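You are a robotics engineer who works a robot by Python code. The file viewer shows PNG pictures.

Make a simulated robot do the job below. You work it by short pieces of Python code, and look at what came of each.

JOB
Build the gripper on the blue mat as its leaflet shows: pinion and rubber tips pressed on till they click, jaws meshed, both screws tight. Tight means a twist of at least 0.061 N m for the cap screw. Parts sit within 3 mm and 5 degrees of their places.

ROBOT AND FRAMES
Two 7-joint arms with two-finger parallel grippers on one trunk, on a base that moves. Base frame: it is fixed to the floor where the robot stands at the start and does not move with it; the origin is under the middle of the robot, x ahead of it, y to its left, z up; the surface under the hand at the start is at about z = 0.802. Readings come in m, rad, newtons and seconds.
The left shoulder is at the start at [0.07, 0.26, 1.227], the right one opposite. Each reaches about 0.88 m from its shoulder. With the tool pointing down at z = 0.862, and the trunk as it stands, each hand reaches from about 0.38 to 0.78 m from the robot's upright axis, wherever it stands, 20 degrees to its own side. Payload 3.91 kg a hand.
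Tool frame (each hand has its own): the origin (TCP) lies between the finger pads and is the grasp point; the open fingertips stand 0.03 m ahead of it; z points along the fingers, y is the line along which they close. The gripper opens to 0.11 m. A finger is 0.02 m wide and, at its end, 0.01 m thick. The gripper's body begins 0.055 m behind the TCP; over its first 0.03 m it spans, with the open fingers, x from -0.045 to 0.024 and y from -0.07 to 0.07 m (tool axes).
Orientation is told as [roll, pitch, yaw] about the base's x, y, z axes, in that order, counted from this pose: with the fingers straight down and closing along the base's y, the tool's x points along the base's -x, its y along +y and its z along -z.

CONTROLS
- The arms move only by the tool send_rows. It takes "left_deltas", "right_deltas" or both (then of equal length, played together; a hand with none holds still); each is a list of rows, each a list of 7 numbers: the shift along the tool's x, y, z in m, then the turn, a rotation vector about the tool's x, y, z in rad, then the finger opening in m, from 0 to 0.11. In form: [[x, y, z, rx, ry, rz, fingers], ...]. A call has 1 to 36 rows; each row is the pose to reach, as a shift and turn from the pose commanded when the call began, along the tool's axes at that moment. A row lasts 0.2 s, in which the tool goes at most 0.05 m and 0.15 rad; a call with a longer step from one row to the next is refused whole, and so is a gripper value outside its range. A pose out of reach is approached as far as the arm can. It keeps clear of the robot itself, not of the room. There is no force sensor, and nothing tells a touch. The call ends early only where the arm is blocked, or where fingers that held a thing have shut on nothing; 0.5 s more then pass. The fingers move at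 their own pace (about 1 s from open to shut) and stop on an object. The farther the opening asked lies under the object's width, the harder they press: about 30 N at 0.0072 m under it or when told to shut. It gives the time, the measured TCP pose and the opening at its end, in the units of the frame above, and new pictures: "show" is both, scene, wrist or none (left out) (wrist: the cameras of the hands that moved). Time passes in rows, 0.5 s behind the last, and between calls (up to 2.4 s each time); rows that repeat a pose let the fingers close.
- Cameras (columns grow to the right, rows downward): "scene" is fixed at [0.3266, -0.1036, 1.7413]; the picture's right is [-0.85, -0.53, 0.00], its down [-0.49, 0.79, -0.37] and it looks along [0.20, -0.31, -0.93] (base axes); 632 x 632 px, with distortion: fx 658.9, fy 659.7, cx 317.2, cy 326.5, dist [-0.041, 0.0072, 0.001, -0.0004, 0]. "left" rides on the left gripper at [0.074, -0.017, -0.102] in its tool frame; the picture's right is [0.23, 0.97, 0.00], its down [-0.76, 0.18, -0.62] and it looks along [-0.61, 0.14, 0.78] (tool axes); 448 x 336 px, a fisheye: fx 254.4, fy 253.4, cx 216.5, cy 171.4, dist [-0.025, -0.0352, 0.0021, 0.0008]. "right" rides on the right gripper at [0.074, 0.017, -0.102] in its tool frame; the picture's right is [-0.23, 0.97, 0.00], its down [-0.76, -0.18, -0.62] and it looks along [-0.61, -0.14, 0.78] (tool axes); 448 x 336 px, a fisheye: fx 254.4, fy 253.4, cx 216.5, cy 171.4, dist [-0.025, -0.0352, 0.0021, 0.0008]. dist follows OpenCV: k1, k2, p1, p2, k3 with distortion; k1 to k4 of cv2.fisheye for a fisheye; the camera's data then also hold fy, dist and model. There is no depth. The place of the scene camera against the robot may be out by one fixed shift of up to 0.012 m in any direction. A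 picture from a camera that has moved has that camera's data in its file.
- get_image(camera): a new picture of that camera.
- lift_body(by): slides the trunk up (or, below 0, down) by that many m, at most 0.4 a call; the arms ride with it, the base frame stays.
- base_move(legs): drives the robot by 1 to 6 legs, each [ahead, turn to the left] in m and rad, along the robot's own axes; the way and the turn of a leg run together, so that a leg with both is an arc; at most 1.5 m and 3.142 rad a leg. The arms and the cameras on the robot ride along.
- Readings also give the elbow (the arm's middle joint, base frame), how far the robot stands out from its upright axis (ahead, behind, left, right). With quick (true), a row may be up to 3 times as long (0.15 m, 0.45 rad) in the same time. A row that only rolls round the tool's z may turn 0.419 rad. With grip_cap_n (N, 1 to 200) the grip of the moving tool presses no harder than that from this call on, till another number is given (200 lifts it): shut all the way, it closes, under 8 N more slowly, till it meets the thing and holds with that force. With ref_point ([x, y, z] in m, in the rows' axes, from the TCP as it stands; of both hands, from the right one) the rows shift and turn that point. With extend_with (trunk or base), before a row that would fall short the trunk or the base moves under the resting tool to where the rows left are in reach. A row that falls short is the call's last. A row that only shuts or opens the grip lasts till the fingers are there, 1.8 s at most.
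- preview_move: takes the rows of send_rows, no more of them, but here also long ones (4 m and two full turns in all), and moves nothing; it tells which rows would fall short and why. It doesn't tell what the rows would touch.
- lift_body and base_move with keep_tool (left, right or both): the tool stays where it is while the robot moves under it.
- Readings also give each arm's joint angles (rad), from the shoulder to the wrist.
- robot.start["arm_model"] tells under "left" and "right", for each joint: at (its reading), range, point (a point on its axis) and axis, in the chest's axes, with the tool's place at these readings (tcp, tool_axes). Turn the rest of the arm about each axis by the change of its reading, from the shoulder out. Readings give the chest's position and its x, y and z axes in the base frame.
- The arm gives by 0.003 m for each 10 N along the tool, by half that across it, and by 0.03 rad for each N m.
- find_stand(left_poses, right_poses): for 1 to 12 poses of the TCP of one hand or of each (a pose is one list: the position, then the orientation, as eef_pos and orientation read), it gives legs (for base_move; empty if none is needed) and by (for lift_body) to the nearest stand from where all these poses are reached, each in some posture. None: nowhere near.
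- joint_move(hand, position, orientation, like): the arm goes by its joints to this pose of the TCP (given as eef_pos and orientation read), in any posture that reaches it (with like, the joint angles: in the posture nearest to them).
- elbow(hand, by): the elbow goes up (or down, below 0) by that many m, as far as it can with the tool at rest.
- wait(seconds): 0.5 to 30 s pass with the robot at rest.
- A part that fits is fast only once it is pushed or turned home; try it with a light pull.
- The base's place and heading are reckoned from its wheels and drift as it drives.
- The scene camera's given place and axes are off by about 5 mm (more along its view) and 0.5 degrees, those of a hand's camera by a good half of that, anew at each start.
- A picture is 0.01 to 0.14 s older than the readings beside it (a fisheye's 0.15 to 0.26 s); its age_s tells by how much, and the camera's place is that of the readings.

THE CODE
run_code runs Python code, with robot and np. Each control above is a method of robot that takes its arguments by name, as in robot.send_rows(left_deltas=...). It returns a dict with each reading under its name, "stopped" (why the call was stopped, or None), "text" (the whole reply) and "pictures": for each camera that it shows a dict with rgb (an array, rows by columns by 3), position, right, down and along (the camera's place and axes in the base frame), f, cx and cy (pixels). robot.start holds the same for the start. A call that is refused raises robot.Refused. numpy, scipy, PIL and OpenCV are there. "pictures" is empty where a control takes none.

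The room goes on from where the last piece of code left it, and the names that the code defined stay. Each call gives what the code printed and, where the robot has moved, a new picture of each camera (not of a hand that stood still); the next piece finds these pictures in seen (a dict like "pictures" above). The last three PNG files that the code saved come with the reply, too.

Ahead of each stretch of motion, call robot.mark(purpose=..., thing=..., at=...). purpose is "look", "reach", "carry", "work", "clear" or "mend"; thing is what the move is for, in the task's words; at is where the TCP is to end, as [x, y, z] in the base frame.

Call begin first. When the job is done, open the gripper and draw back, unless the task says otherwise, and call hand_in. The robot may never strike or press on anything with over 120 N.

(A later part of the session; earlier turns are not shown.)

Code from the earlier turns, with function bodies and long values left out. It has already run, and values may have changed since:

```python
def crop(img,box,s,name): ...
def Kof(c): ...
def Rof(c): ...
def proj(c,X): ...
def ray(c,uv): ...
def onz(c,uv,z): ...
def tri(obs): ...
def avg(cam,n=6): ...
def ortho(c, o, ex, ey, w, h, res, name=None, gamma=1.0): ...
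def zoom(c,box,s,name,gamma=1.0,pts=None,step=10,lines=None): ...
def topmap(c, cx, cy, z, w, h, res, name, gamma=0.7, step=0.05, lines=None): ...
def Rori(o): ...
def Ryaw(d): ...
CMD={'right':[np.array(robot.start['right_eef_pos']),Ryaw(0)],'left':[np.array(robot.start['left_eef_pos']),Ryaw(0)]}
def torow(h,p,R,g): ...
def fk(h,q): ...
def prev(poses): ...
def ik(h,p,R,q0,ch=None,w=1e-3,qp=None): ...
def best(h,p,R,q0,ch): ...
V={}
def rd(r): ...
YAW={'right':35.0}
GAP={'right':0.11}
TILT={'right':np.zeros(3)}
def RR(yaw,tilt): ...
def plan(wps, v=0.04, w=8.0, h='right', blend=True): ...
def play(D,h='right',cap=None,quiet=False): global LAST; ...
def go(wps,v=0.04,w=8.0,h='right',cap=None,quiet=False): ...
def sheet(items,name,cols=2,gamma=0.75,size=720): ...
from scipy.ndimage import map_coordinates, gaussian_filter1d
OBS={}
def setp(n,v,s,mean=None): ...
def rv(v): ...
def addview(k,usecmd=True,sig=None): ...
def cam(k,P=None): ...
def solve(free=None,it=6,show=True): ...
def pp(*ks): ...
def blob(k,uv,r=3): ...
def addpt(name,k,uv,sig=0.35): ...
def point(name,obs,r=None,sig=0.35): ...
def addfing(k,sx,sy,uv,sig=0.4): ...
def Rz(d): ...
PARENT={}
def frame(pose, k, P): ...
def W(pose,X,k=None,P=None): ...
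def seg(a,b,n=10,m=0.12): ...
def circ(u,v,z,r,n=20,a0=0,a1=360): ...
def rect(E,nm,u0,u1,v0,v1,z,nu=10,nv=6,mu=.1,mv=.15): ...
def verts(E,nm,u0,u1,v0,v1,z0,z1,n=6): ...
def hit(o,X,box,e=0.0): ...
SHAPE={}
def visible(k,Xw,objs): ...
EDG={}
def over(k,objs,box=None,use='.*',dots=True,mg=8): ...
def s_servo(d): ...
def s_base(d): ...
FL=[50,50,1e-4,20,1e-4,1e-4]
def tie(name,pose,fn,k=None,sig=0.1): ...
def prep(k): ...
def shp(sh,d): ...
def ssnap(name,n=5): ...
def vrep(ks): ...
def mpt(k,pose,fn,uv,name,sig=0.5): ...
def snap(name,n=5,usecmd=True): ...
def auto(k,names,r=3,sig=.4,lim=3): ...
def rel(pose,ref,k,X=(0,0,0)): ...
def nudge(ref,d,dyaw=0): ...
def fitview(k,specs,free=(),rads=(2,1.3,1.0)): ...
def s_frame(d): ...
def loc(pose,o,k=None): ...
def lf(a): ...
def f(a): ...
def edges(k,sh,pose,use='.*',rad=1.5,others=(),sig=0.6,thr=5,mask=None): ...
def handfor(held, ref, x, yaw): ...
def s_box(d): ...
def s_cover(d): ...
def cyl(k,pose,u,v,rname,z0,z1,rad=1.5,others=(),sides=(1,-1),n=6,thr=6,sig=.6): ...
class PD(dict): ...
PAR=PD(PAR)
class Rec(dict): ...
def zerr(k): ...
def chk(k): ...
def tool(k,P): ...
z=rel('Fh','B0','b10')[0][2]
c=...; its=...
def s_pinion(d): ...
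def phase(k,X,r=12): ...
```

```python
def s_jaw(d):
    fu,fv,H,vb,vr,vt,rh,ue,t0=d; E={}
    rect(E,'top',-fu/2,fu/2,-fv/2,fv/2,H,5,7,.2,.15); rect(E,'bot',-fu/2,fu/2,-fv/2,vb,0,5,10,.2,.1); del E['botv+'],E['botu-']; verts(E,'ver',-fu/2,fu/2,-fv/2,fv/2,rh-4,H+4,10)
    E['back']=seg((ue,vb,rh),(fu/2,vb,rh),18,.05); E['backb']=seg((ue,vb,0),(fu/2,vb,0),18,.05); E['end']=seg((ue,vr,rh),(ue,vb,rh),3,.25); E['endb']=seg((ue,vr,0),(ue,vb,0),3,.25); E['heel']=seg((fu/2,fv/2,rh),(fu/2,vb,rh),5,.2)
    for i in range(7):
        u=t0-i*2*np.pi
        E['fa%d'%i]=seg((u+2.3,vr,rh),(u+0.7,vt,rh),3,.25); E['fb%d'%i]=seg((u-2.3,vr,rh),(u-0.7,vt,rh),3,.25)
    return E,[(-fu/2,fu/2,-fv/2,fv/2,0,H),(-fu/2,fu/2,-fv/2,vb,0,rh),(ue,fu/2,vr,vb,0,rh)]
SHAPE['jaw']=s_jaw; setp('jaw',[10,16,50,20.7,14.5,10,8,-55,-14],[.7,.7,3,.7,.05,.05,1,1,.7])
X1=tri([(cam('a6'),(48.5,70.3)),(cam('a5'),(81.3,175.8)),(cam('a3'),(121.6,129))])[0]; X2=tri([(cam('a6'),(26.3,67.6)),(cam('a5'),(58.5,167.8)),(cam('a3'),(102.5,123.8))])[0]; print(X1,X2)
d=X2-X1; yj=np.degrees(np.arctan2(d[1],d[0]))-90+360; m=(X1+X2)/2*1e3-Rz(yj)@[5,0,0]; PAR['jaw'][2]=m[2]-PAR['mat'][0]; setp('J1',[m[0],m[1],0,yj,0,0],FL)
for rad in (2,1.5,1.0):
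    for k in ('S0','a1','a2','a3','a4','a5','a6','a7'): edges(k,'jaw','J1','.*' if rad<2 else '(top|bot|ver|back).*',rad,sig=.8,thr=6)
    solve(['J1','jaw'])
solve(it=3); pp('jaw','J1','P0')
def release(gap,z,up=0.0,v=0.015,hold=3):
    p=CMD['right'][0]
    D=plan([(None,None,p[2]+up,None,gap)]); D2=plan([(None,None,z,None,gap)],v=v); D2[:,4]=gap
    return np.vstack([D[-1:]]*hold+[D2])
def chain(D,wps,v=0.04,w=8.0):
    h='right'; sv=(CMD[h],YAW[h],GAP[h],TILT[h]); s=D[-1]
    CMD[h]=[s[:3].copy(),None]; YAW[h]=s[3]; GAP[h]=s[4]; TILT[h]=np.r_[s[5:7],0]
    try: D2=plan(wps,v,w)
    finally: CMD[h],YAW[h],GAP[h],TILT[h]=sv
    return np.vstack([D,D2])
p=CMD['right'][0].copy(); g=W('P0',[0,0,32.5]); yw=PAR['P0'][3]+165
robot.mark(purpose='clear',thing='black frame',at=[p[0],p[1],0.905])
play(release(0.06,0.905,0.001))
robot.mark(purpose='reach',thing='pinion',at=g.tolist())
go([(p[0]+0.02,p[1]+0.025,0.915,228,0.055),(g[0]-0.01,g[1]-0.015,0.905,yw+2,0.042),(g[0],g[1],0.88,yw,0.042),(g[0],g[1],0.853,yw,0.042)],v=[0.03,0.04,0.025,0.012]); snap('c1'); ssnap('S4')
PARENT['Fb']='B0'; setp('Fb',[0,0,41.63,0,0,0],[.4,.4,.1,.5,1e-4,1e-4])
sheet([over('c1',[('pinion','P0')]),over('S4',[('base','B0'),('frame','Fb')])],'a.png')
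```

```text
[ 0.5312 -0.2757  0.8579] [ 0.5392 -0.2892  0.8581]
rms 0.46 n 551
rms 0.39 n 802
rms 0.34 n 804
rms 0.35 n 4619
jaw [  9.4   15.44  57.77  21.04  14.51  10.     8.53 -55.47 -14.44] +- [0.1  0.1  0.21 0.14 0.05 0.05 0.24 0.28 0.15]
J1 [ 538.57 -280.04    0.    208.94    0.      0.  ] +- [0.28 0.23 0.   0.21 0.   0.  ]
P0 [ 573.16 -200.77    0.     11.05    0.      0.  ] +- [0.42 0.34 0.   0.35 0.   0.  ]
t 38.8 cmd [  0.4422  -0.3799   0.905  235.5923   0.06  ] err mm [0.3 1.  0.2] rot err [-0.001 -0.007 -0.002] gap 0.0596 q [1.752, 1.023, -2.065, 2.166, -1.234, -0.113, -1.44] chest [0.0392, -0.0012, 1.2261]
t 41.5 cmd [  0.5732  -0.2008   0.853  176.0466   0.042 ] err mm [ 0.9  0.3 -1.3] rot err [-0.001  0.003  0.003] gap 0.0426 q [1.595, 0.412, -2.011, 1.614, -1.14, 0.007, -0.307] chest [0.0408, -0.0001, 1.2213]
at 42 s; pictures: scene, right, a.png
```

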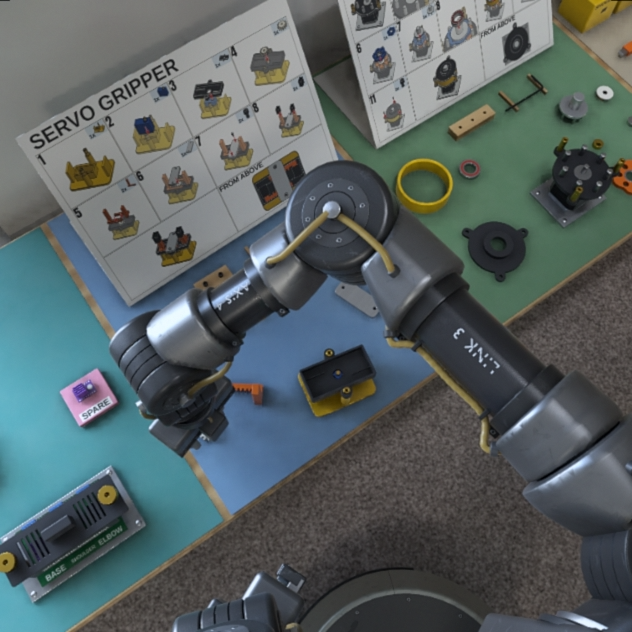

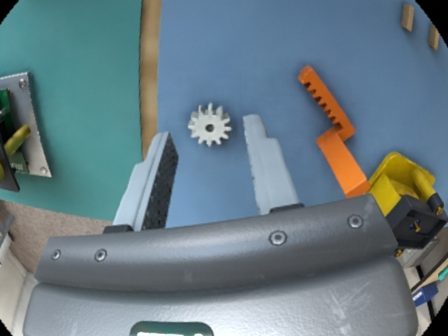

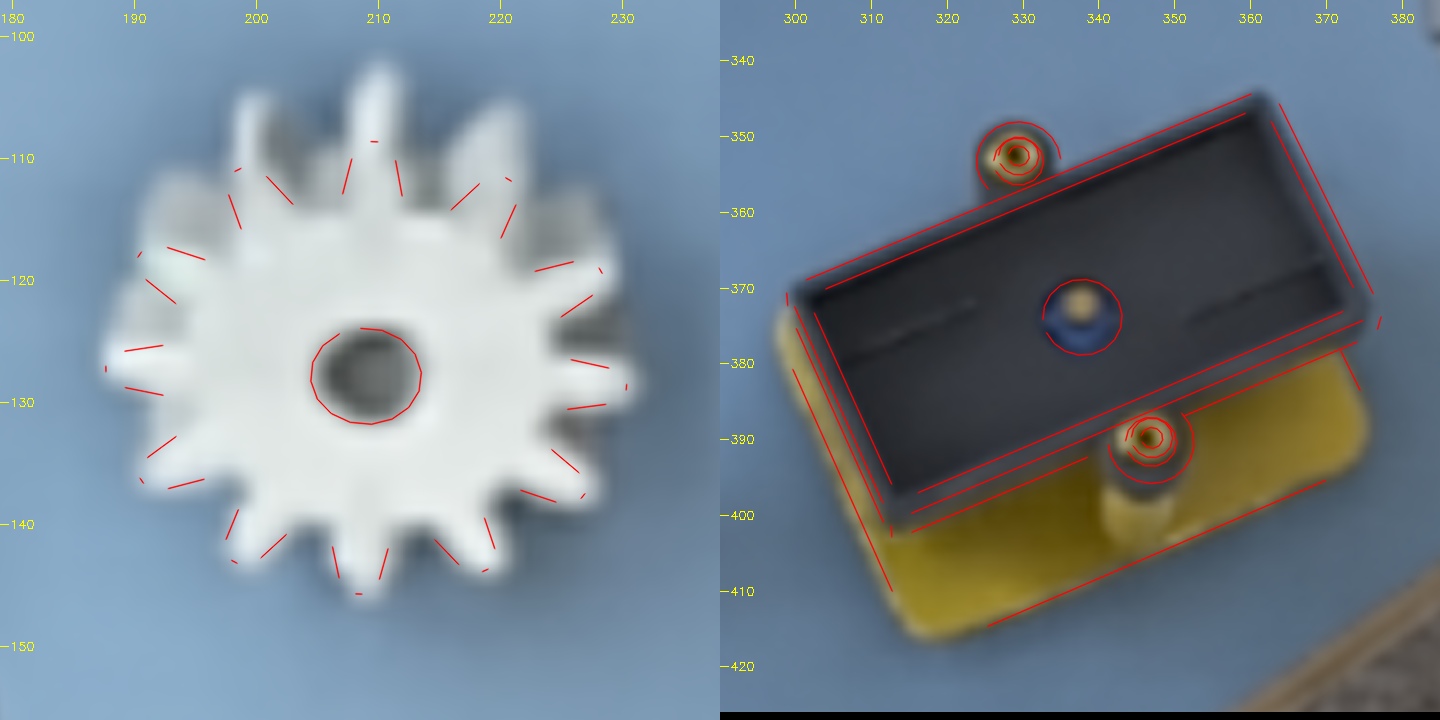

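```python
fitview('c1',[('pinion','P0','.*',dict(sig=.9,thr=12)),('jaw','J1','.*',dict(sig=.8))],rads=(1.3,1.0)); vrep(['c1'])
g=W('P0',[0,0,33.0])
go([(g[0],g[1],g[2]+0.005,yw,0.038),(g[0],g[1],g[2],yw,0.038)],v=[0.008,0.004]); snap('c2')
fitview('c2',[('pinion','P0','.*',dict(sig=.9,thr=12)),('jaw','J1','.*',dict(sig=.8))]); vrep(['c2'])
def good(k,sh,pose):
    key=('e',k,sh,pose); n=len(EDG[key][0]) if key in EDG else 0; res=np.median(np.abs(OBS[key](PAR))) if n else 9; print(key,n,round(res,2)); return n,res
n,res=good('c2','pinion','P0')
if n>45 and res<.45:
    go([(None,None,None,None,0.0)],cap=40); snap('c3')
    PARENT['Ph']='hand'; setp('Ph',[0,0,-32.5,15,0,0],[2,.7,1.5,2,.5,1])
    sheet([over('c2',[('pinion','P0')],mg=15),over('c3',[('pinion','Ph')],mg=15)],'a.png',gamma=1)
else: sheet([over('c2',[('pinion','P0')],mg=15)],'a.png')
```

```text
c1 minus cmd: fit [ 0.2  0.  -0.8] rd [ 0.9  0.3 -1.3] cam [ 0. -1. -0.] fk [ 1.4 -0.1 -0.5] rot [0.9 1.7 2. ]
t 42.5 cmd [  0.5732  -0.2008   0.8347 176.0466   0.038 ] err mm [ 0.  -0.7 -1.4] rot err [-0.001  0.003  0.003] gap 0.0379 q [1.559, 0.403, -2.021, 1.581, -1.117, -0.012, -0.328] chest [0.0406, -0.0001, 1.2213]
c2 minus cmd: fit [ 0.8 -0.4  0.2] rd [ 0.  -0.7 -1.4] cam [-0.5 -1.3 -0.2] fk [ 1.6 -0.2 -0.7] rot [0.6 0.8 3.6]
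('e', 'c2', 'pinion', 'P0') 99 0.24
t 43.3 cmd [  0.5732  -0.2008   0.8347 176.0466   0.    ] err mm [1.3 0.6 0.7] rot err [0.    0.003 0.003] gap 0.0259 q [1.56, 0.403, -2.019, 1.583, -1.119, -0.012, -0.325] chest [0.0406, -0.0001, 1.2213]
at 43 s; pictures: scene, right, a.png
```

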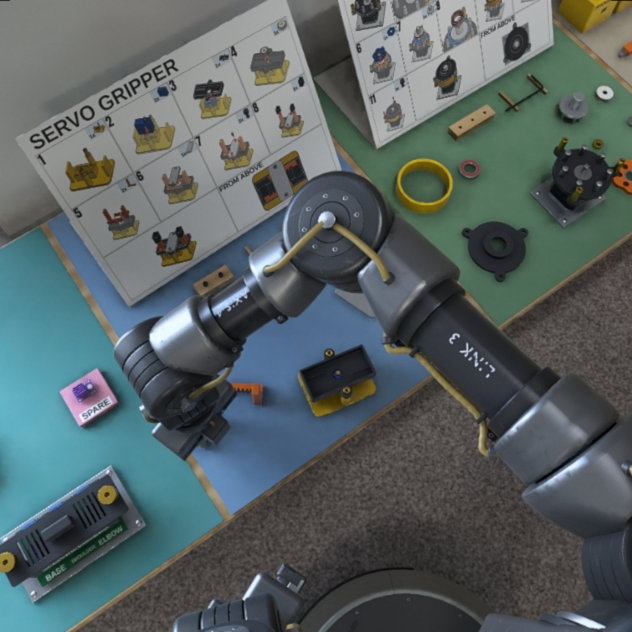

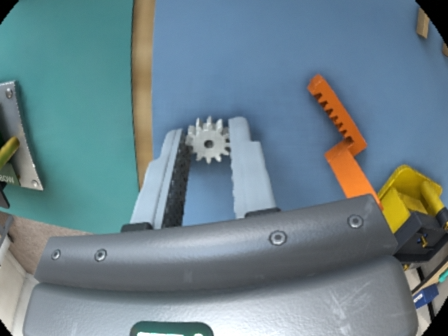

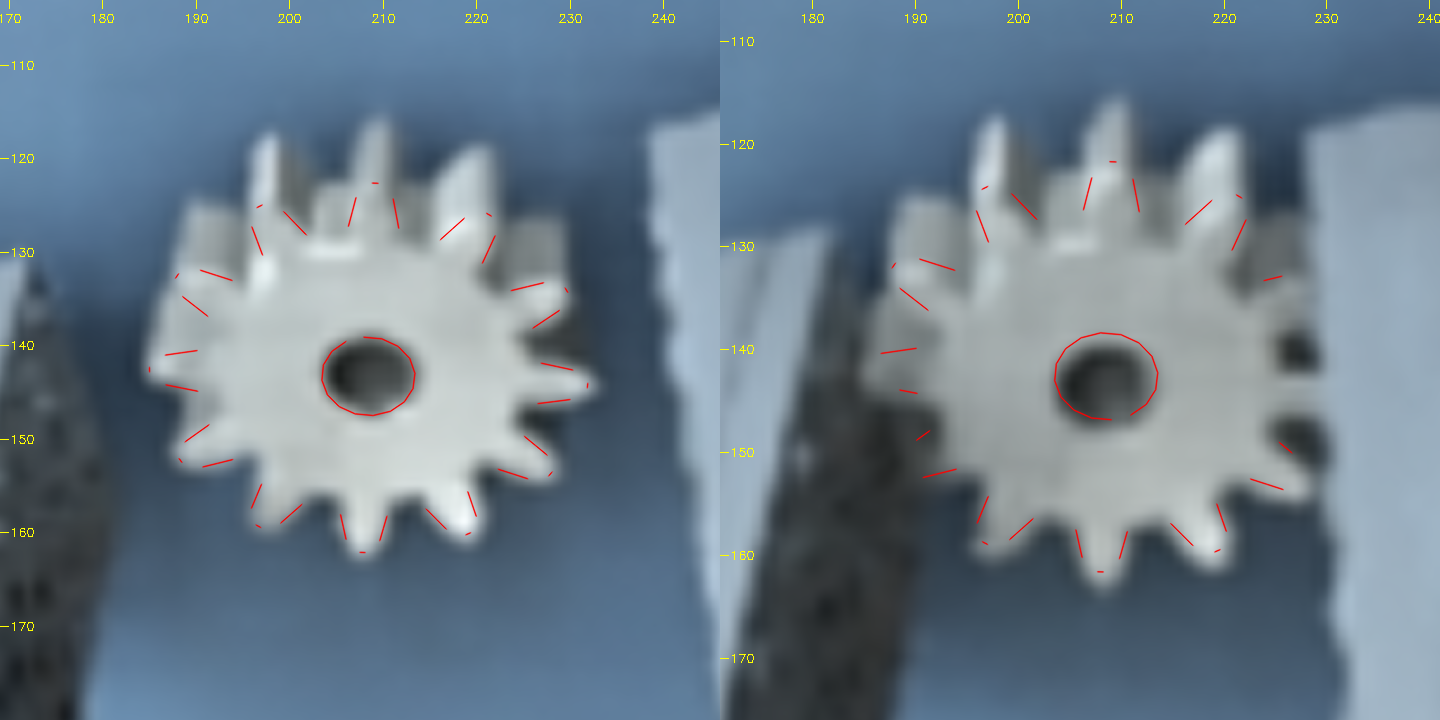

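```python
def onmat(pose,k,pts,sig=.2):
    OBS[('onmat',pose,k)]=lambda P:(W(pose,pts,k,P)[:,2]*1e3-P['mat'][0])/sig
    OBS[('onmat',pose,k)].c=100
onmat('Ph','c3',circ(0,0,0,14,3))
fitview('c3',[('pinion','Ph','hole|(fa|fb|t)(0|1|2|8|9|10|11)',dict(sig=.7,thr=10)),('jaw','J1','.*',dict(sig=.8))],['Ph'],rads=(1.5,1.2,1.0))
solve(it=3); pp('Ph','pinion','he','mat'); vrep(['c1','c2','c3'])
t=handfor('Ph','B0',[0.2,-0.2,53+33],120); print(t)
robot.mark(purpose='carry',thing='pinion',at=list(handfor('Ph','B0',[0,0,53],120)[:3]))
go([(g[0],g[1],0.86),(g[0]-0.012,g[1]-0.016,0.91,173),(t[0]+0.012,t[1]+0.016,0.94,t[3]+1),(t[0],t[1],0.935,t[3]),t],v=[0.02,0.035,0.04,0.025,0.007]); snap('c4')
setp('B1',PAR['B0'],[1,1,1e-4,1,1e-4,1e-4]); PARENT['Fb']='B1'; PARENT['SVc']='B1'; setp('SVc',PAR['SVb'],[.4,.4,.05,.5,1e-4,1e-4])
sheet([over('c4',[('pinion','Ph'),('frame','Fb'),('base','B1'),('servo','SVc')]),('c4',(160,60,260,160))],'a.png',gamma=.7)
```

```text
rms 0.35 n 5140
Ph [  0.97  -0.23 -32.77  15.36   0.09  -0.01] +- [0.35 0.17 0.63 0.62 0.39 0.53]
pinion [ 8.65 13.67  9.6   0.92  1.67  2.89] +- [0.25 0.07 0.   0.09 0.09 0.06]
he [  0.89   4.56   1.3   -2.15  -0.71 -12.03] +- [0.22 0.19 0.56 1.66 1.88 1.68]
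mat [801.77] +- [0.52]
c1 minus cmd: fit [ 0.1 -0.1 -0.7] rd [ 0.9  0.3 -1.3] cam [ 0. -1. -0.] fk [ 1.4 -0.1 -0.5] rot [0.7 2.3 0.1]
c2 minus cmd: fit [ 0.7 -0.5  0.2] rd [ 0.  -0.7 -1.4] cam [-0.5 -1.3 -0.2] fk [ 1.6 -0.2 -0.7] rot [0.  1.4 1.4]
c3 minus cmd: fit [ 0.6  0.3 -0.1] rd [1.3 0.6 0.7] cam [-0.6 -0.7  0.7] fk [1.4 0.3 0.2] rot [ 2.1  1.4 -1. ]
(np.float64(0.4538740074184427), np.float64(-0.3639218670664848), np.float64(0.9205364349793632), np.float64(160.29624868124307))
t 45.9 cmd [  0.4539  -0.3639   0.9205 160.2962   0.    ] err mm [-0.5 -0.3 -0.4] rot err [ 0.001 -0.003  0.   ] gap 0.0259 q [1.826, 0.962, -2.094, 2.164, -1.229, -0.052, -0.072] chest [0.0404, -0.0002, 1.2212]
at 46 s; pictures: scene, right, a.png
```

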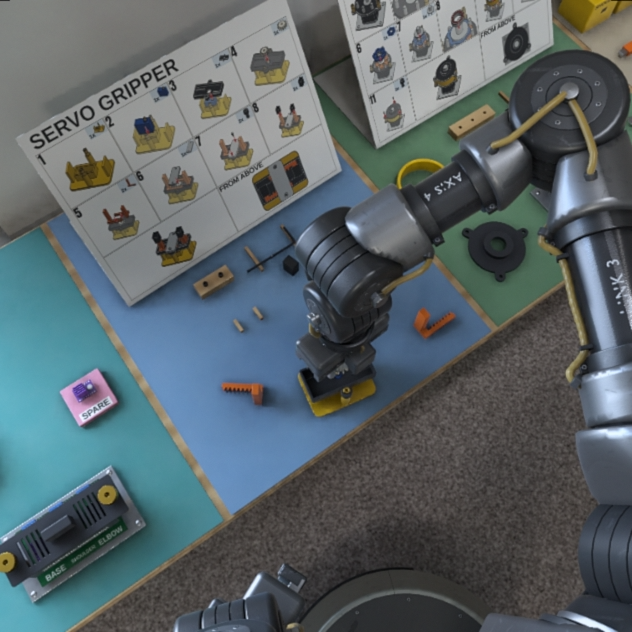

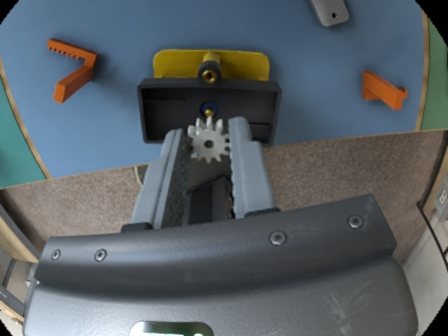

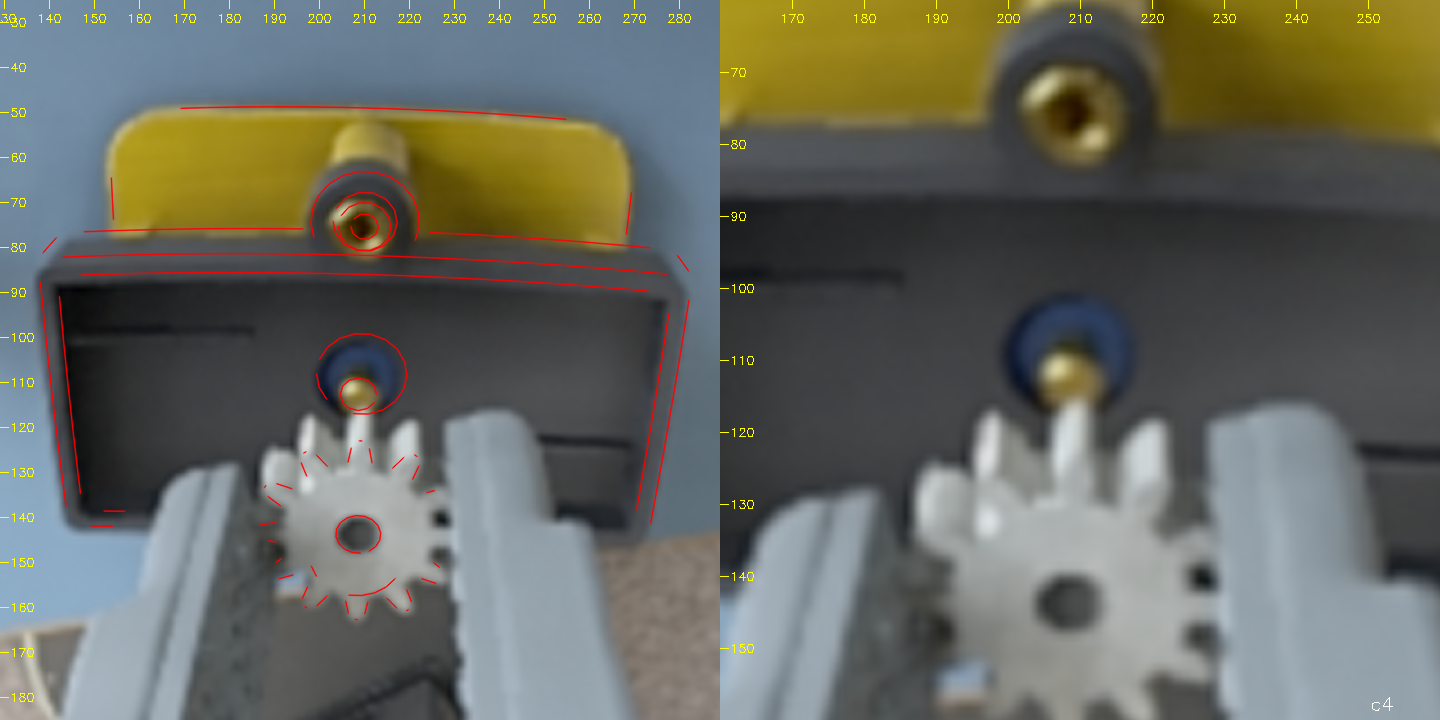

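```python
X=onz(cam('start'),[(141,82.5),(179.3,86)],0.802); d=X[1]-X[0]; yj=np.degrees(np.arctan2(d[1],d[0])); m=X[1]*1e3-Rz(yj)@[4.8,21,0]; setp('J2',[m[0],m[1],0,yj,0,0],FL); pp('J2')
def postpt(k,pose,s,r=4,uv=None):
    X=W(pose,[[0,s*PAR['base'][12],PAR['base'][13]]],k)
    p=proj(cam(k),X)[0]; b=blob(k,blob(k,p,r),r) if uv is None else uv
    print(k,'post',s,p.round(1),np.round(b,1))
    if np.linalg.norm(b-p)<2.5: mpt(k,pose,lambda P:[0,s*P['base'][12],P['base'][13]],b,'post%d'%s,.45)
postpt('c4','B1',-1,uv=(209.3,75.8)); mpt('c4','SVc',lambda P:[P['servo'][3],0,P['servo'][4]],(208.8,113.0),'sh',.4); mpt('S4','SVc',lambda P:[P['servo'][3],0,P['servo'][4]],(337.7,372.2),'sh',.3)
auto('c4',['ch2']); solve(['v_c4','B1','SVc'])
for rad in (2,1.4,1.0):
    for k in ('start','start2','S2','c4'): edges(k,'jaw','J2','.*' if rad<2 else '(top|bot|ver|back).*',rad,sig=.8,thr=6)
    fitview('c4',[('jaw','J1','.*',dict(sig=.8)),('base','B1','plt.*|postM'),('frame','Fb','(top|in|bot|ear).*'),('pinion','Ph','hole|(fa|fb|t)(0|1|2|8|9|10|11)'),('cover','C0','top.*',dict(sig=1.))],['J2','B1','Fb'],rads=(min(rad,1.5),))
    fitview('S4',[('base','B1','plt.*|post.',dict(sig=.8)),('frame','Fb','(top|ear).*',dict(sig=1.2,thr=12))],['B1','Fb'],rads=(min(rad,1.2),))
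solve(it=3); pp('J2','B0','B1','Fb','SVc','Ph','he','base','frame'); vrep(['c4'])
def shaft(): return rel('SVc','B1',None,[PAR['servo'][3],0,PAR['servo'][4]])[0]
x,a=rel('Ph','B1','c4'); print(x,a,shaft())
s=shaft(); d=s-x
go([nudge('B1',[d[0],d[1],d[2]+8],120-a[0]),nudge('B1',[d[0],d[1],d[2]+3],120-a[0])],v=[0.006,0.002]); snap('c5')
def pfit(k,free=()):
    fitview(k,[('jaw','J1','.*',dict(sig=.8)),('jaw','J2','.*',dict(sig=.8)),('base','B1','plt.*|postM'),('frame','Fb','(top|in|bot|ear).*'),('pinion','Ph',None)],free,rads=(2,1.4,1.0)); vrep([k]); print(rel('Ph','B1',k),shaft(),'zerr',zerr(k))
pfit('c5')
sheet([over('c5',[('pinion','Ph'),('frame','Fb'),('base','B1')]),('c5',(160,70,260,170)),over('c4',[('jaw','J2')]),over('S2',[('jaw','J2')])],'a.png',gamma=.7)
```

```text
J2 [ 392.94 -507.65    0.     68.56    0.      0.  ] +- [0.]
c4 post -1 [209.9  75.3] [209.3  75.8]
c4 ch2 [0.4 1.1]
rms 0.31 n 8
rms 0.35 n 6083
J2 [ 392.06 -507.37    0.     68.55    0.      0.  ] +- [0.32 0.3  0.   0.3  0.   0.  ]
B0 [ 452.73 -363.51    0.     55.64    0.      0.  ] +- [0.19 0.18 0.   0.09 0.   0.  ]
B1 [ 453.53 -362.92    0.     55.73    0.      0.  ] +- [0.23 0.23 0.   0.24 0.   0.  ]
Fb [ 0.14  0.41 41.68  0.09  0.    0.  ] +- [0.15 0.14 0.1  0.24 0.   0.  ]
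SVc [  9.78  -0.     5.44 180.39   0.     0.  ] +- [0.28 0.25 0.05 0.49 0.   0.  ]
Ph [  0.98  -0.2  -32.75  15.2    0.15  -0.09] +- [0.34 0.14 0.63 0.43 0.38 0.5 ]
he [  0.9    4.55   1.34  -2.08  -1.66 -11.96] +- [0.21 0.18 0.55 1.61 1.74 1.66]
base [100.48  76.47   3.88   9.87  41.13  21.29   2.67  24.9   43.58   4.64  16.01  41.61  30.12  57.78   4.22] +- [0.17 0.14 0.26 0.08 0.16 0.14 0.08 0.28 0.07 0.06 0.07 0.22 0.08 0.24 0.13]
frame [100.32  49.17  13.63   2.9    3.07  13.64   7.97   4.72   3.     7.5 ] +- [0.17 0.11 0.23 0.06 0.05 0.22 0.05 0.04 1.5  1.5 ]
c4 minus cmd: fit [-0.3 -0.6 -0.5] rd [-0.5 -0.3 -0.4] cam [-1.9 -1.6  0.9] fk [ 1.1  0.  -0.1] rot [-0.2 -4.2 -1. ]
[-1.28 -0.08 85.49] [119.71   0.15   0.14] [-0.28 -0.07 52.48]
t 47.6 cmd [  0.4544  -0.3631   0.8905 160.5862   0.    ] err mm [-1.7 -0.3  0.1] rot err [ 0.001 -0.     0.002] gap 0.0259 q [1.745, 0.949, -2.103, 2.128, -1.182, -0.115, -0.106] chest [0.0406, -0.0003, 1.2212]
c5 minus cmd: fit [-0.7  0.1  0.9] rd [-1.7 -0.3  0.1] cam [-1.6 -0.4  0.6] fk [ 0.2  0.7 -0.1] rot [ 2.4 -2.4  1.8]
(array([ 0.12,  0.78, 56.92]), array([120.16,   0.04,   0.  ])) [-0.28 -0.07 52.48] zerr 0.19000994186635367
at 48 s; pictures: scene, right, a.png
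```

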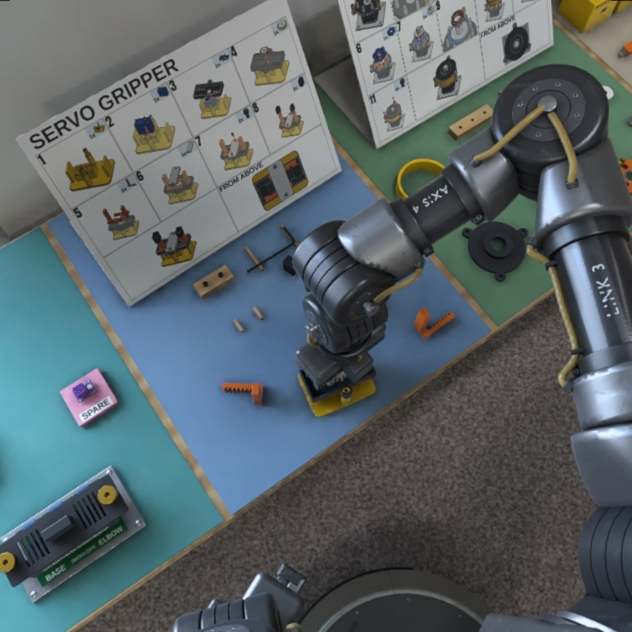

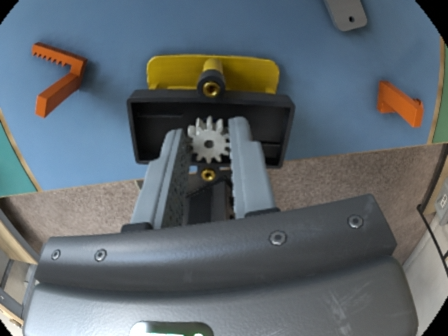

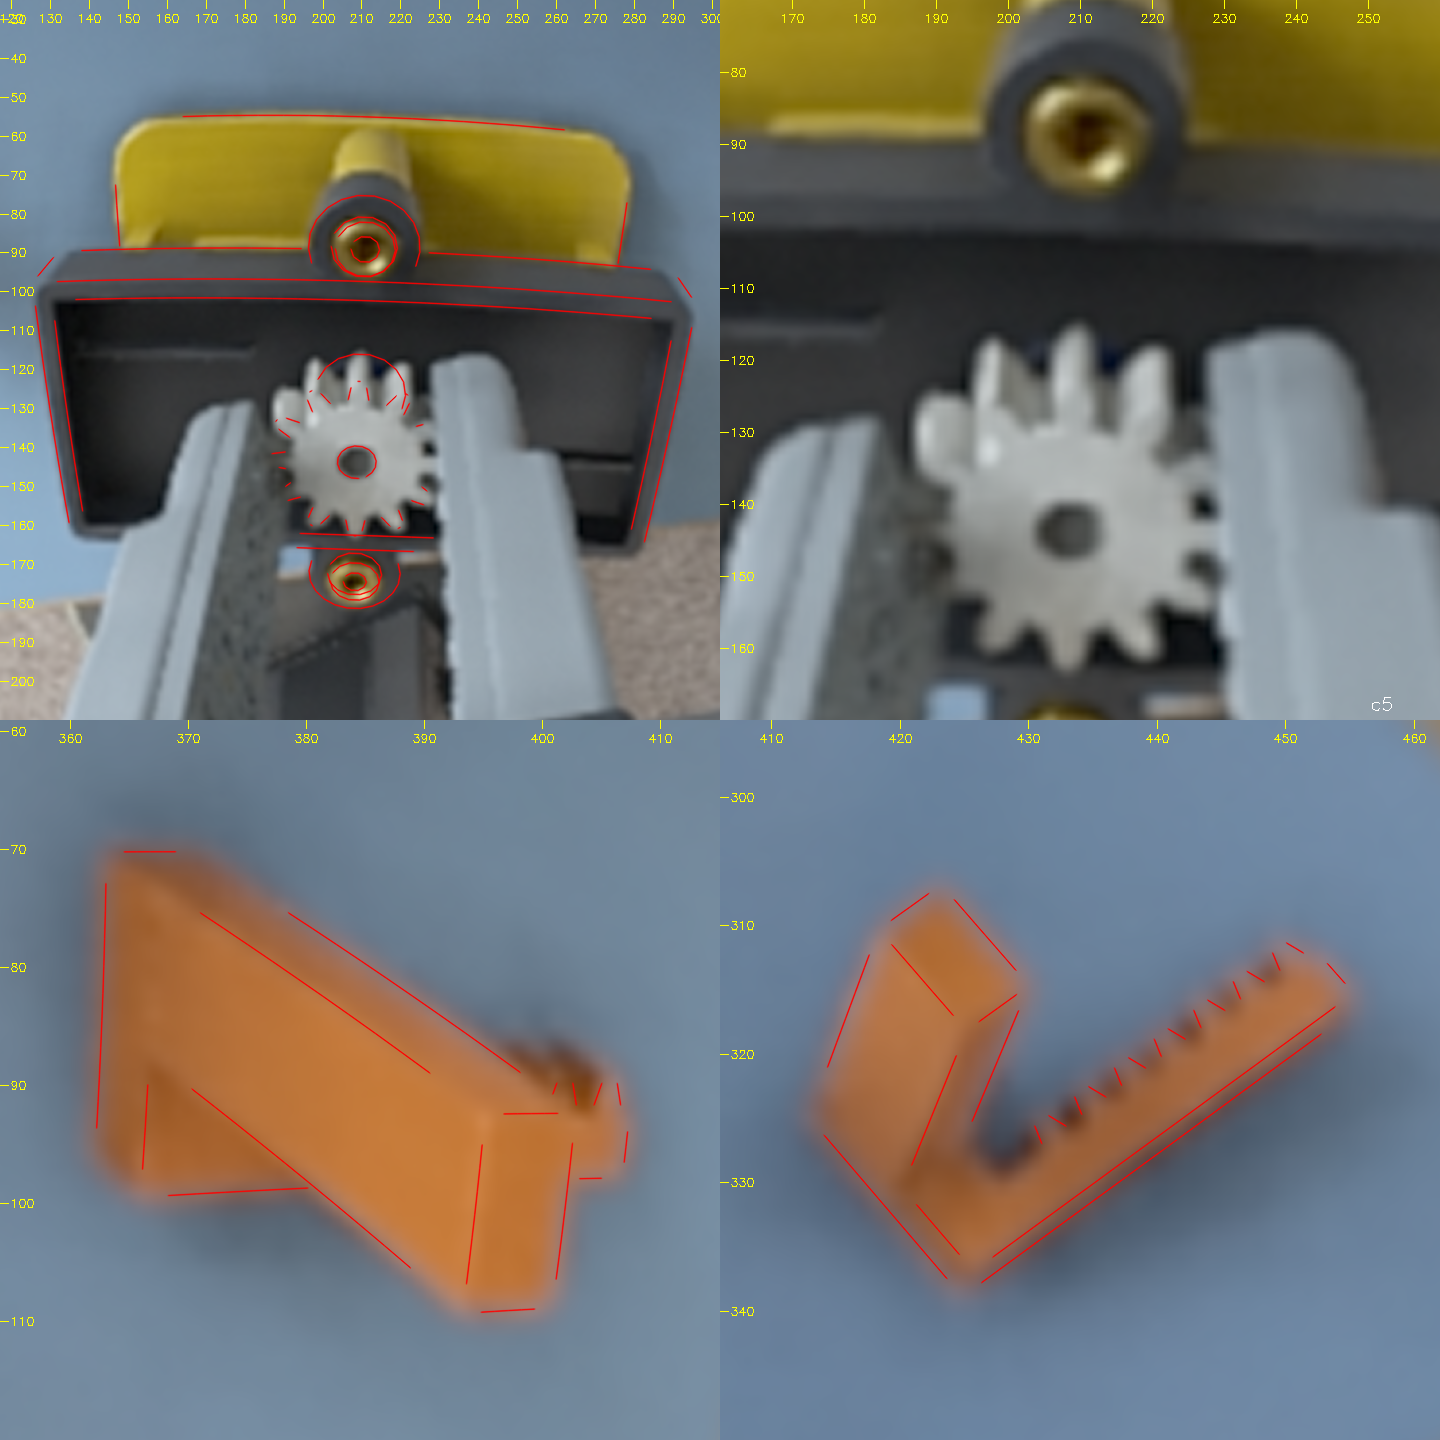

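```python
postpt('c5','B1',-1,uv=(210.4,88.9)); postpt('c5','B1',1,r=3); solve(it=3); x,a=rel('Ph','B1','c5'); s=shaft(); print(x,a,s); pp('Fb','SVc','servo')
d=s-x
go([nudge('B1',[d[0],d[1],-1.5]),nudge('B1',[d[0],d[1],d[2]-0.3])],v=[0.001,0.001]); snap('c6'); postpt('c6','B1',-1); postpt('c6','B1',1,r=3); pfit('c6')
sheet([over('c6',[('pinion','Ph'),('frame','Fb'),('base','B1')]),('c6',(160,80,260,180))],'a.png',gamma=.7)
```

```text
c5 post -1 [210.7  89. ] [210.4  88.9]
c5 post 1 [208.  174.4] [207.3 174.4]
rms 0.35 n 6477
[-0.01  0.81 56.97] [120.22   0.05   0.01] [-0.37 -0.05 52.5 ]
Fb [ 0.02  0.41 41.7   0.08  0.    0.  ] +- [0.1  0.12 0.09 0.17 0.   0.  ]
SVc [  9.72   0.02   5.44 180.38   0.     0.  ] +- [0.28 0.24 0.05 0.49 0.   0.  ]
servo [39.26 19.61 35.7  10.09 47.06  2.9 ] +- [0.15 0.1  0.24 0.26 0.39 2.  ]
t 49.0 cmd [  0.4549  -0.3639   0.8858 160.5862   0.    ] err mm [ 0.5 -0.2  1.5] rot err [ 0.001 -0.     0.002] gap 0.0259 q [1.737, 0.949, -2.105, 2.115, -1.176, -0.119, -0.119] chest [0.0403, -0.0, 1.2213]
c6 post -1 [209.2  94.7] [209.5  94.7]
c6 post 1 [206.7 180.7] [206.4 180.9]
c6 minus cmd: fit [-0.1 -0.5  1.4] rd [ 0.5 -0.2  1.5] cam [-0.9 -1.1  1. ] fk [ 1.2 -0.1  1.4] rot [ 1.5 -3.2  1.2]
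(array([-0.49, -0.97, 52.67]), array([120.19,   0.09,   0.05])) [-0.37 -0.05 52.5 ] zerr 1.321687684325945
at 49 s; pictures: scene, right, a.png
```

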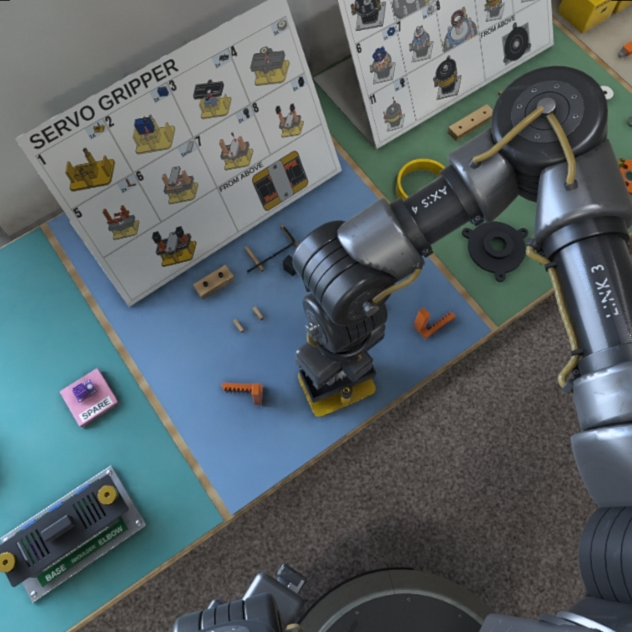

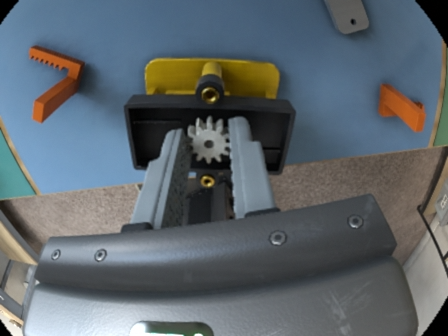

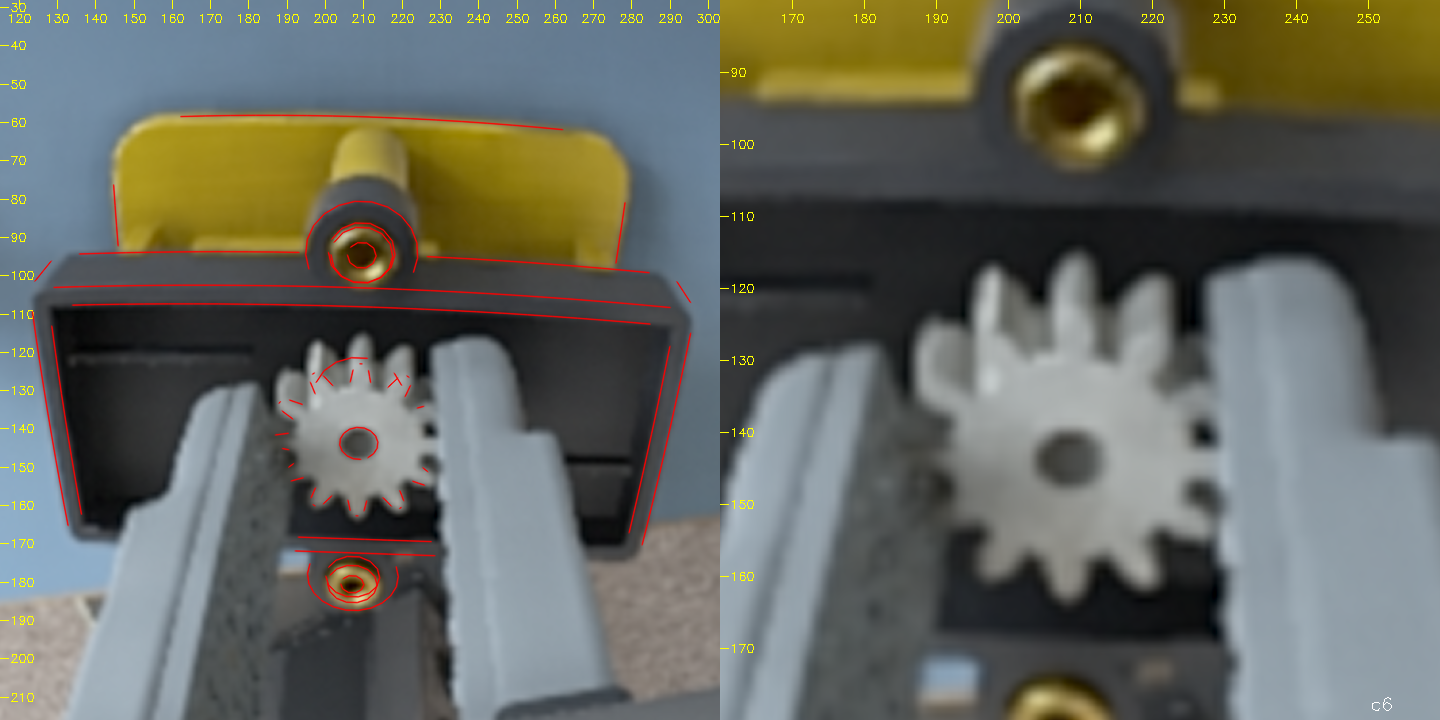

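```python
go([nudge('B1',[0.1,0.85,0.0])],v=0.0003); snap('c7'); postpt('c7','B1',-1); postpt('c7','B1',1,r=3); pfit('c7')
sheet([over('c7',[('pinion','Ph'),('frame','Fb'),('base','B1')]),('c7',(160,80,260,180))],'a.png',gamma=.7)
```

```text
t 49.7 cmd [  0.4543  -0.3633   0.8858 160.5862   0.    ] err mm [ 0.3 -0.3  0.2] rot err [ 0.001 -0.     0.002] gap 0.0259 q [1.733, 0.948, -2.105, 2.117, -1.175, -0.122, -0.115] chest [0.0406, -0.0003, 1.2212]
c7 post -1 [209.   93.9] [209.8  93.5]
c7 post 1 [206.5 180.6] [206.7 181.3]
c7 minus cmd: fit [ 0.1 -0.5 -0.1] rd [ 0.3 -0.3  0.2] cam [-0.7 -1.6  0.3] fk [ 0.9 -0.2 -0.1] rot [ 0.9 -3.4  1.4]
(array([-0.28, -0.24, 51.15]), array([120.21,   0.1 ,   0.08])) [-0.37 -0.05 52.5 ] zerr 0.1304210326041888
at 50 s; pictures: scene, a.png
```

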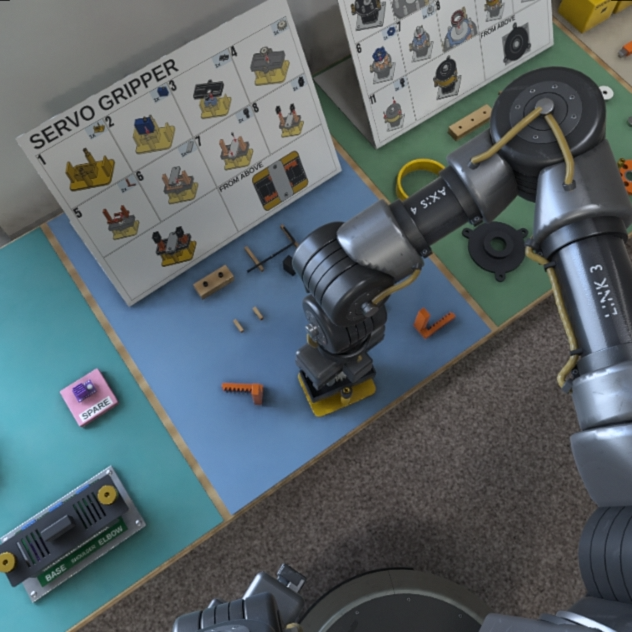

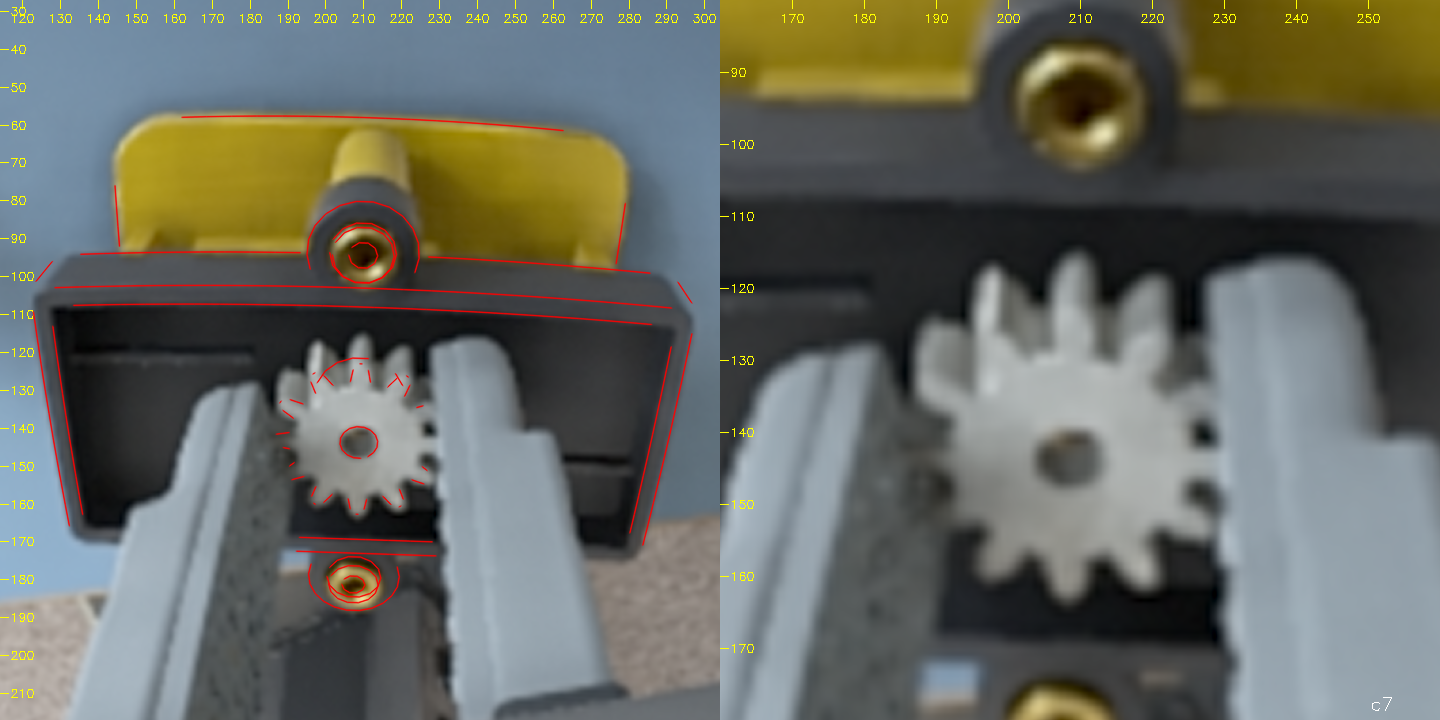

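```python
robot.mark(purpose='work',thing='pinion',at=list(nudge('B1',[0,0,-6])[:3]))
go([nudge('B1',[0,0.1,-9.0])],v=0.0015); snap('c8'); postpt('c8','B1',-1); postpt('c8','B1',1,r=3); pfit('c8')
sheet([over('c8',[('pinion','Ph'),('frame','Fb'),('base','B1')]),('c8',(175,105,245,175))],'a.png',gamma=.7)
```

```text
t 51.3 cmd [  0.4542  -0.3633   0.8768 160.5862   0.    ] err mm [ 0.5 -0.2  3.4] rot err [-0.001 -0.002  0.002] gap 0.0259 q [1.717, 0.944, -2.105, 2.107, -1.166, -0.133, -0.122] chest [0.0385, -0.0012, 1.2215]
c8 post -1 [209.1  98.3] [209.3  97. ]
c8 post 1 [206.6 187. ] [206.8 186.1]
c8 minus cmd: fit [-0.2 -0.1  3.9] rd [ 0.5 -0.2  3.4] cam [-0.4 -1.3  4.4] fk [-0.1 -0.9  4.1] rot [ 0.1 -3.2  1.4]
(array([-0.12,  0.25, 46.21]), array([120.2 ,   0.09,   0.13])) [-0.37 -0.05 52.5 ] zerr 3.97325305056917
at 51 s; pictures: scene, right, a.png
```

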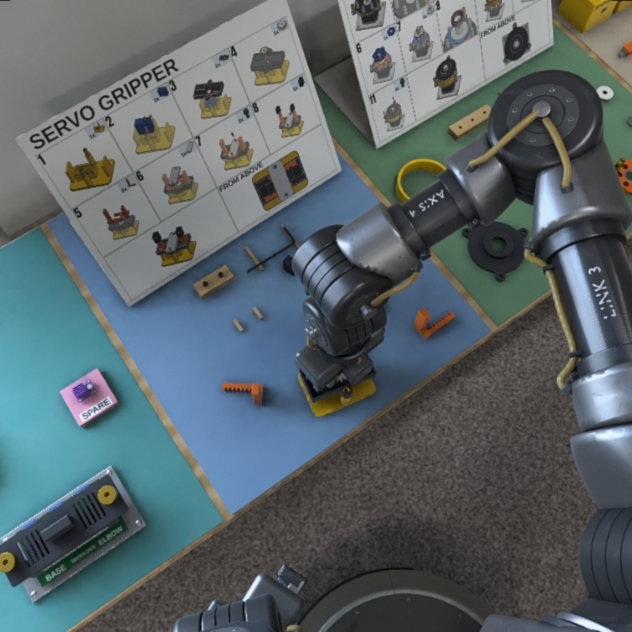

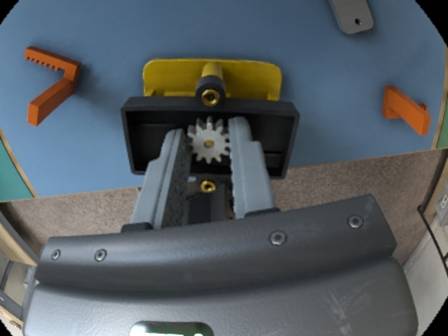

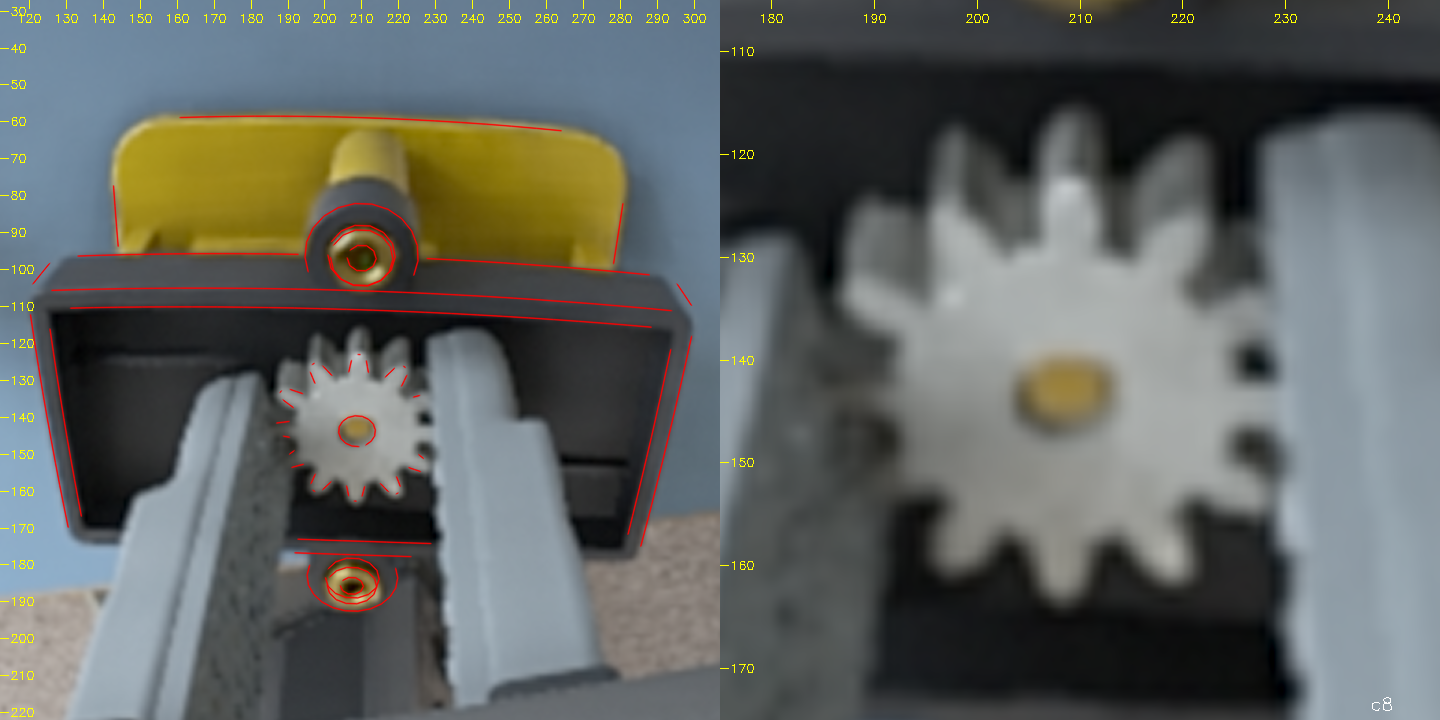

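```python
go([nudge('B1',[0,0,-5.0])],v=0.00125); snap('c9'); postpt('c9','B1',-1); postpt('c9','B1',1,r=3); pfit('c9')
sheet([over('c9',[('pinion','Ph')],box=(175,105,245,175)),('c9',(175,105,245,175))],'a.png',gamma=.7)
```

```text
t 52.2 cmd [  0.4542  -0.3633   0.8718 160.5862   0.    ] err mm [ 0.6 -0.   8.2] rot err [-0.002 -0.002  0.001] gap 0.0259 q [1.714, 0.944, -2.105, 2.105, -1.166, -0.136, -0.122] chest [0.0374, 0.0007, 1.2215]
c9 post -1 [209.9  98.8] [209.6  97.2]
c9 post 1 [207.2 188.8] [219.9 200.1]
c9 minus cmd: fit [-0.2  0.   8.8] rd [ 0.6 -0.   8.2] cam [-1.3  0.5  6.9] fk [-0.9  0.1  8.5] rot [-0.9 -5.3  1.1]
(array([-0.05,  0.27, 46.02]), array([120.19,   0.21,   0.18])) [-0.37 -0.05 52.5 ] zerr 7.869712358725356
at 52 s; pictures: scene, a.png
```

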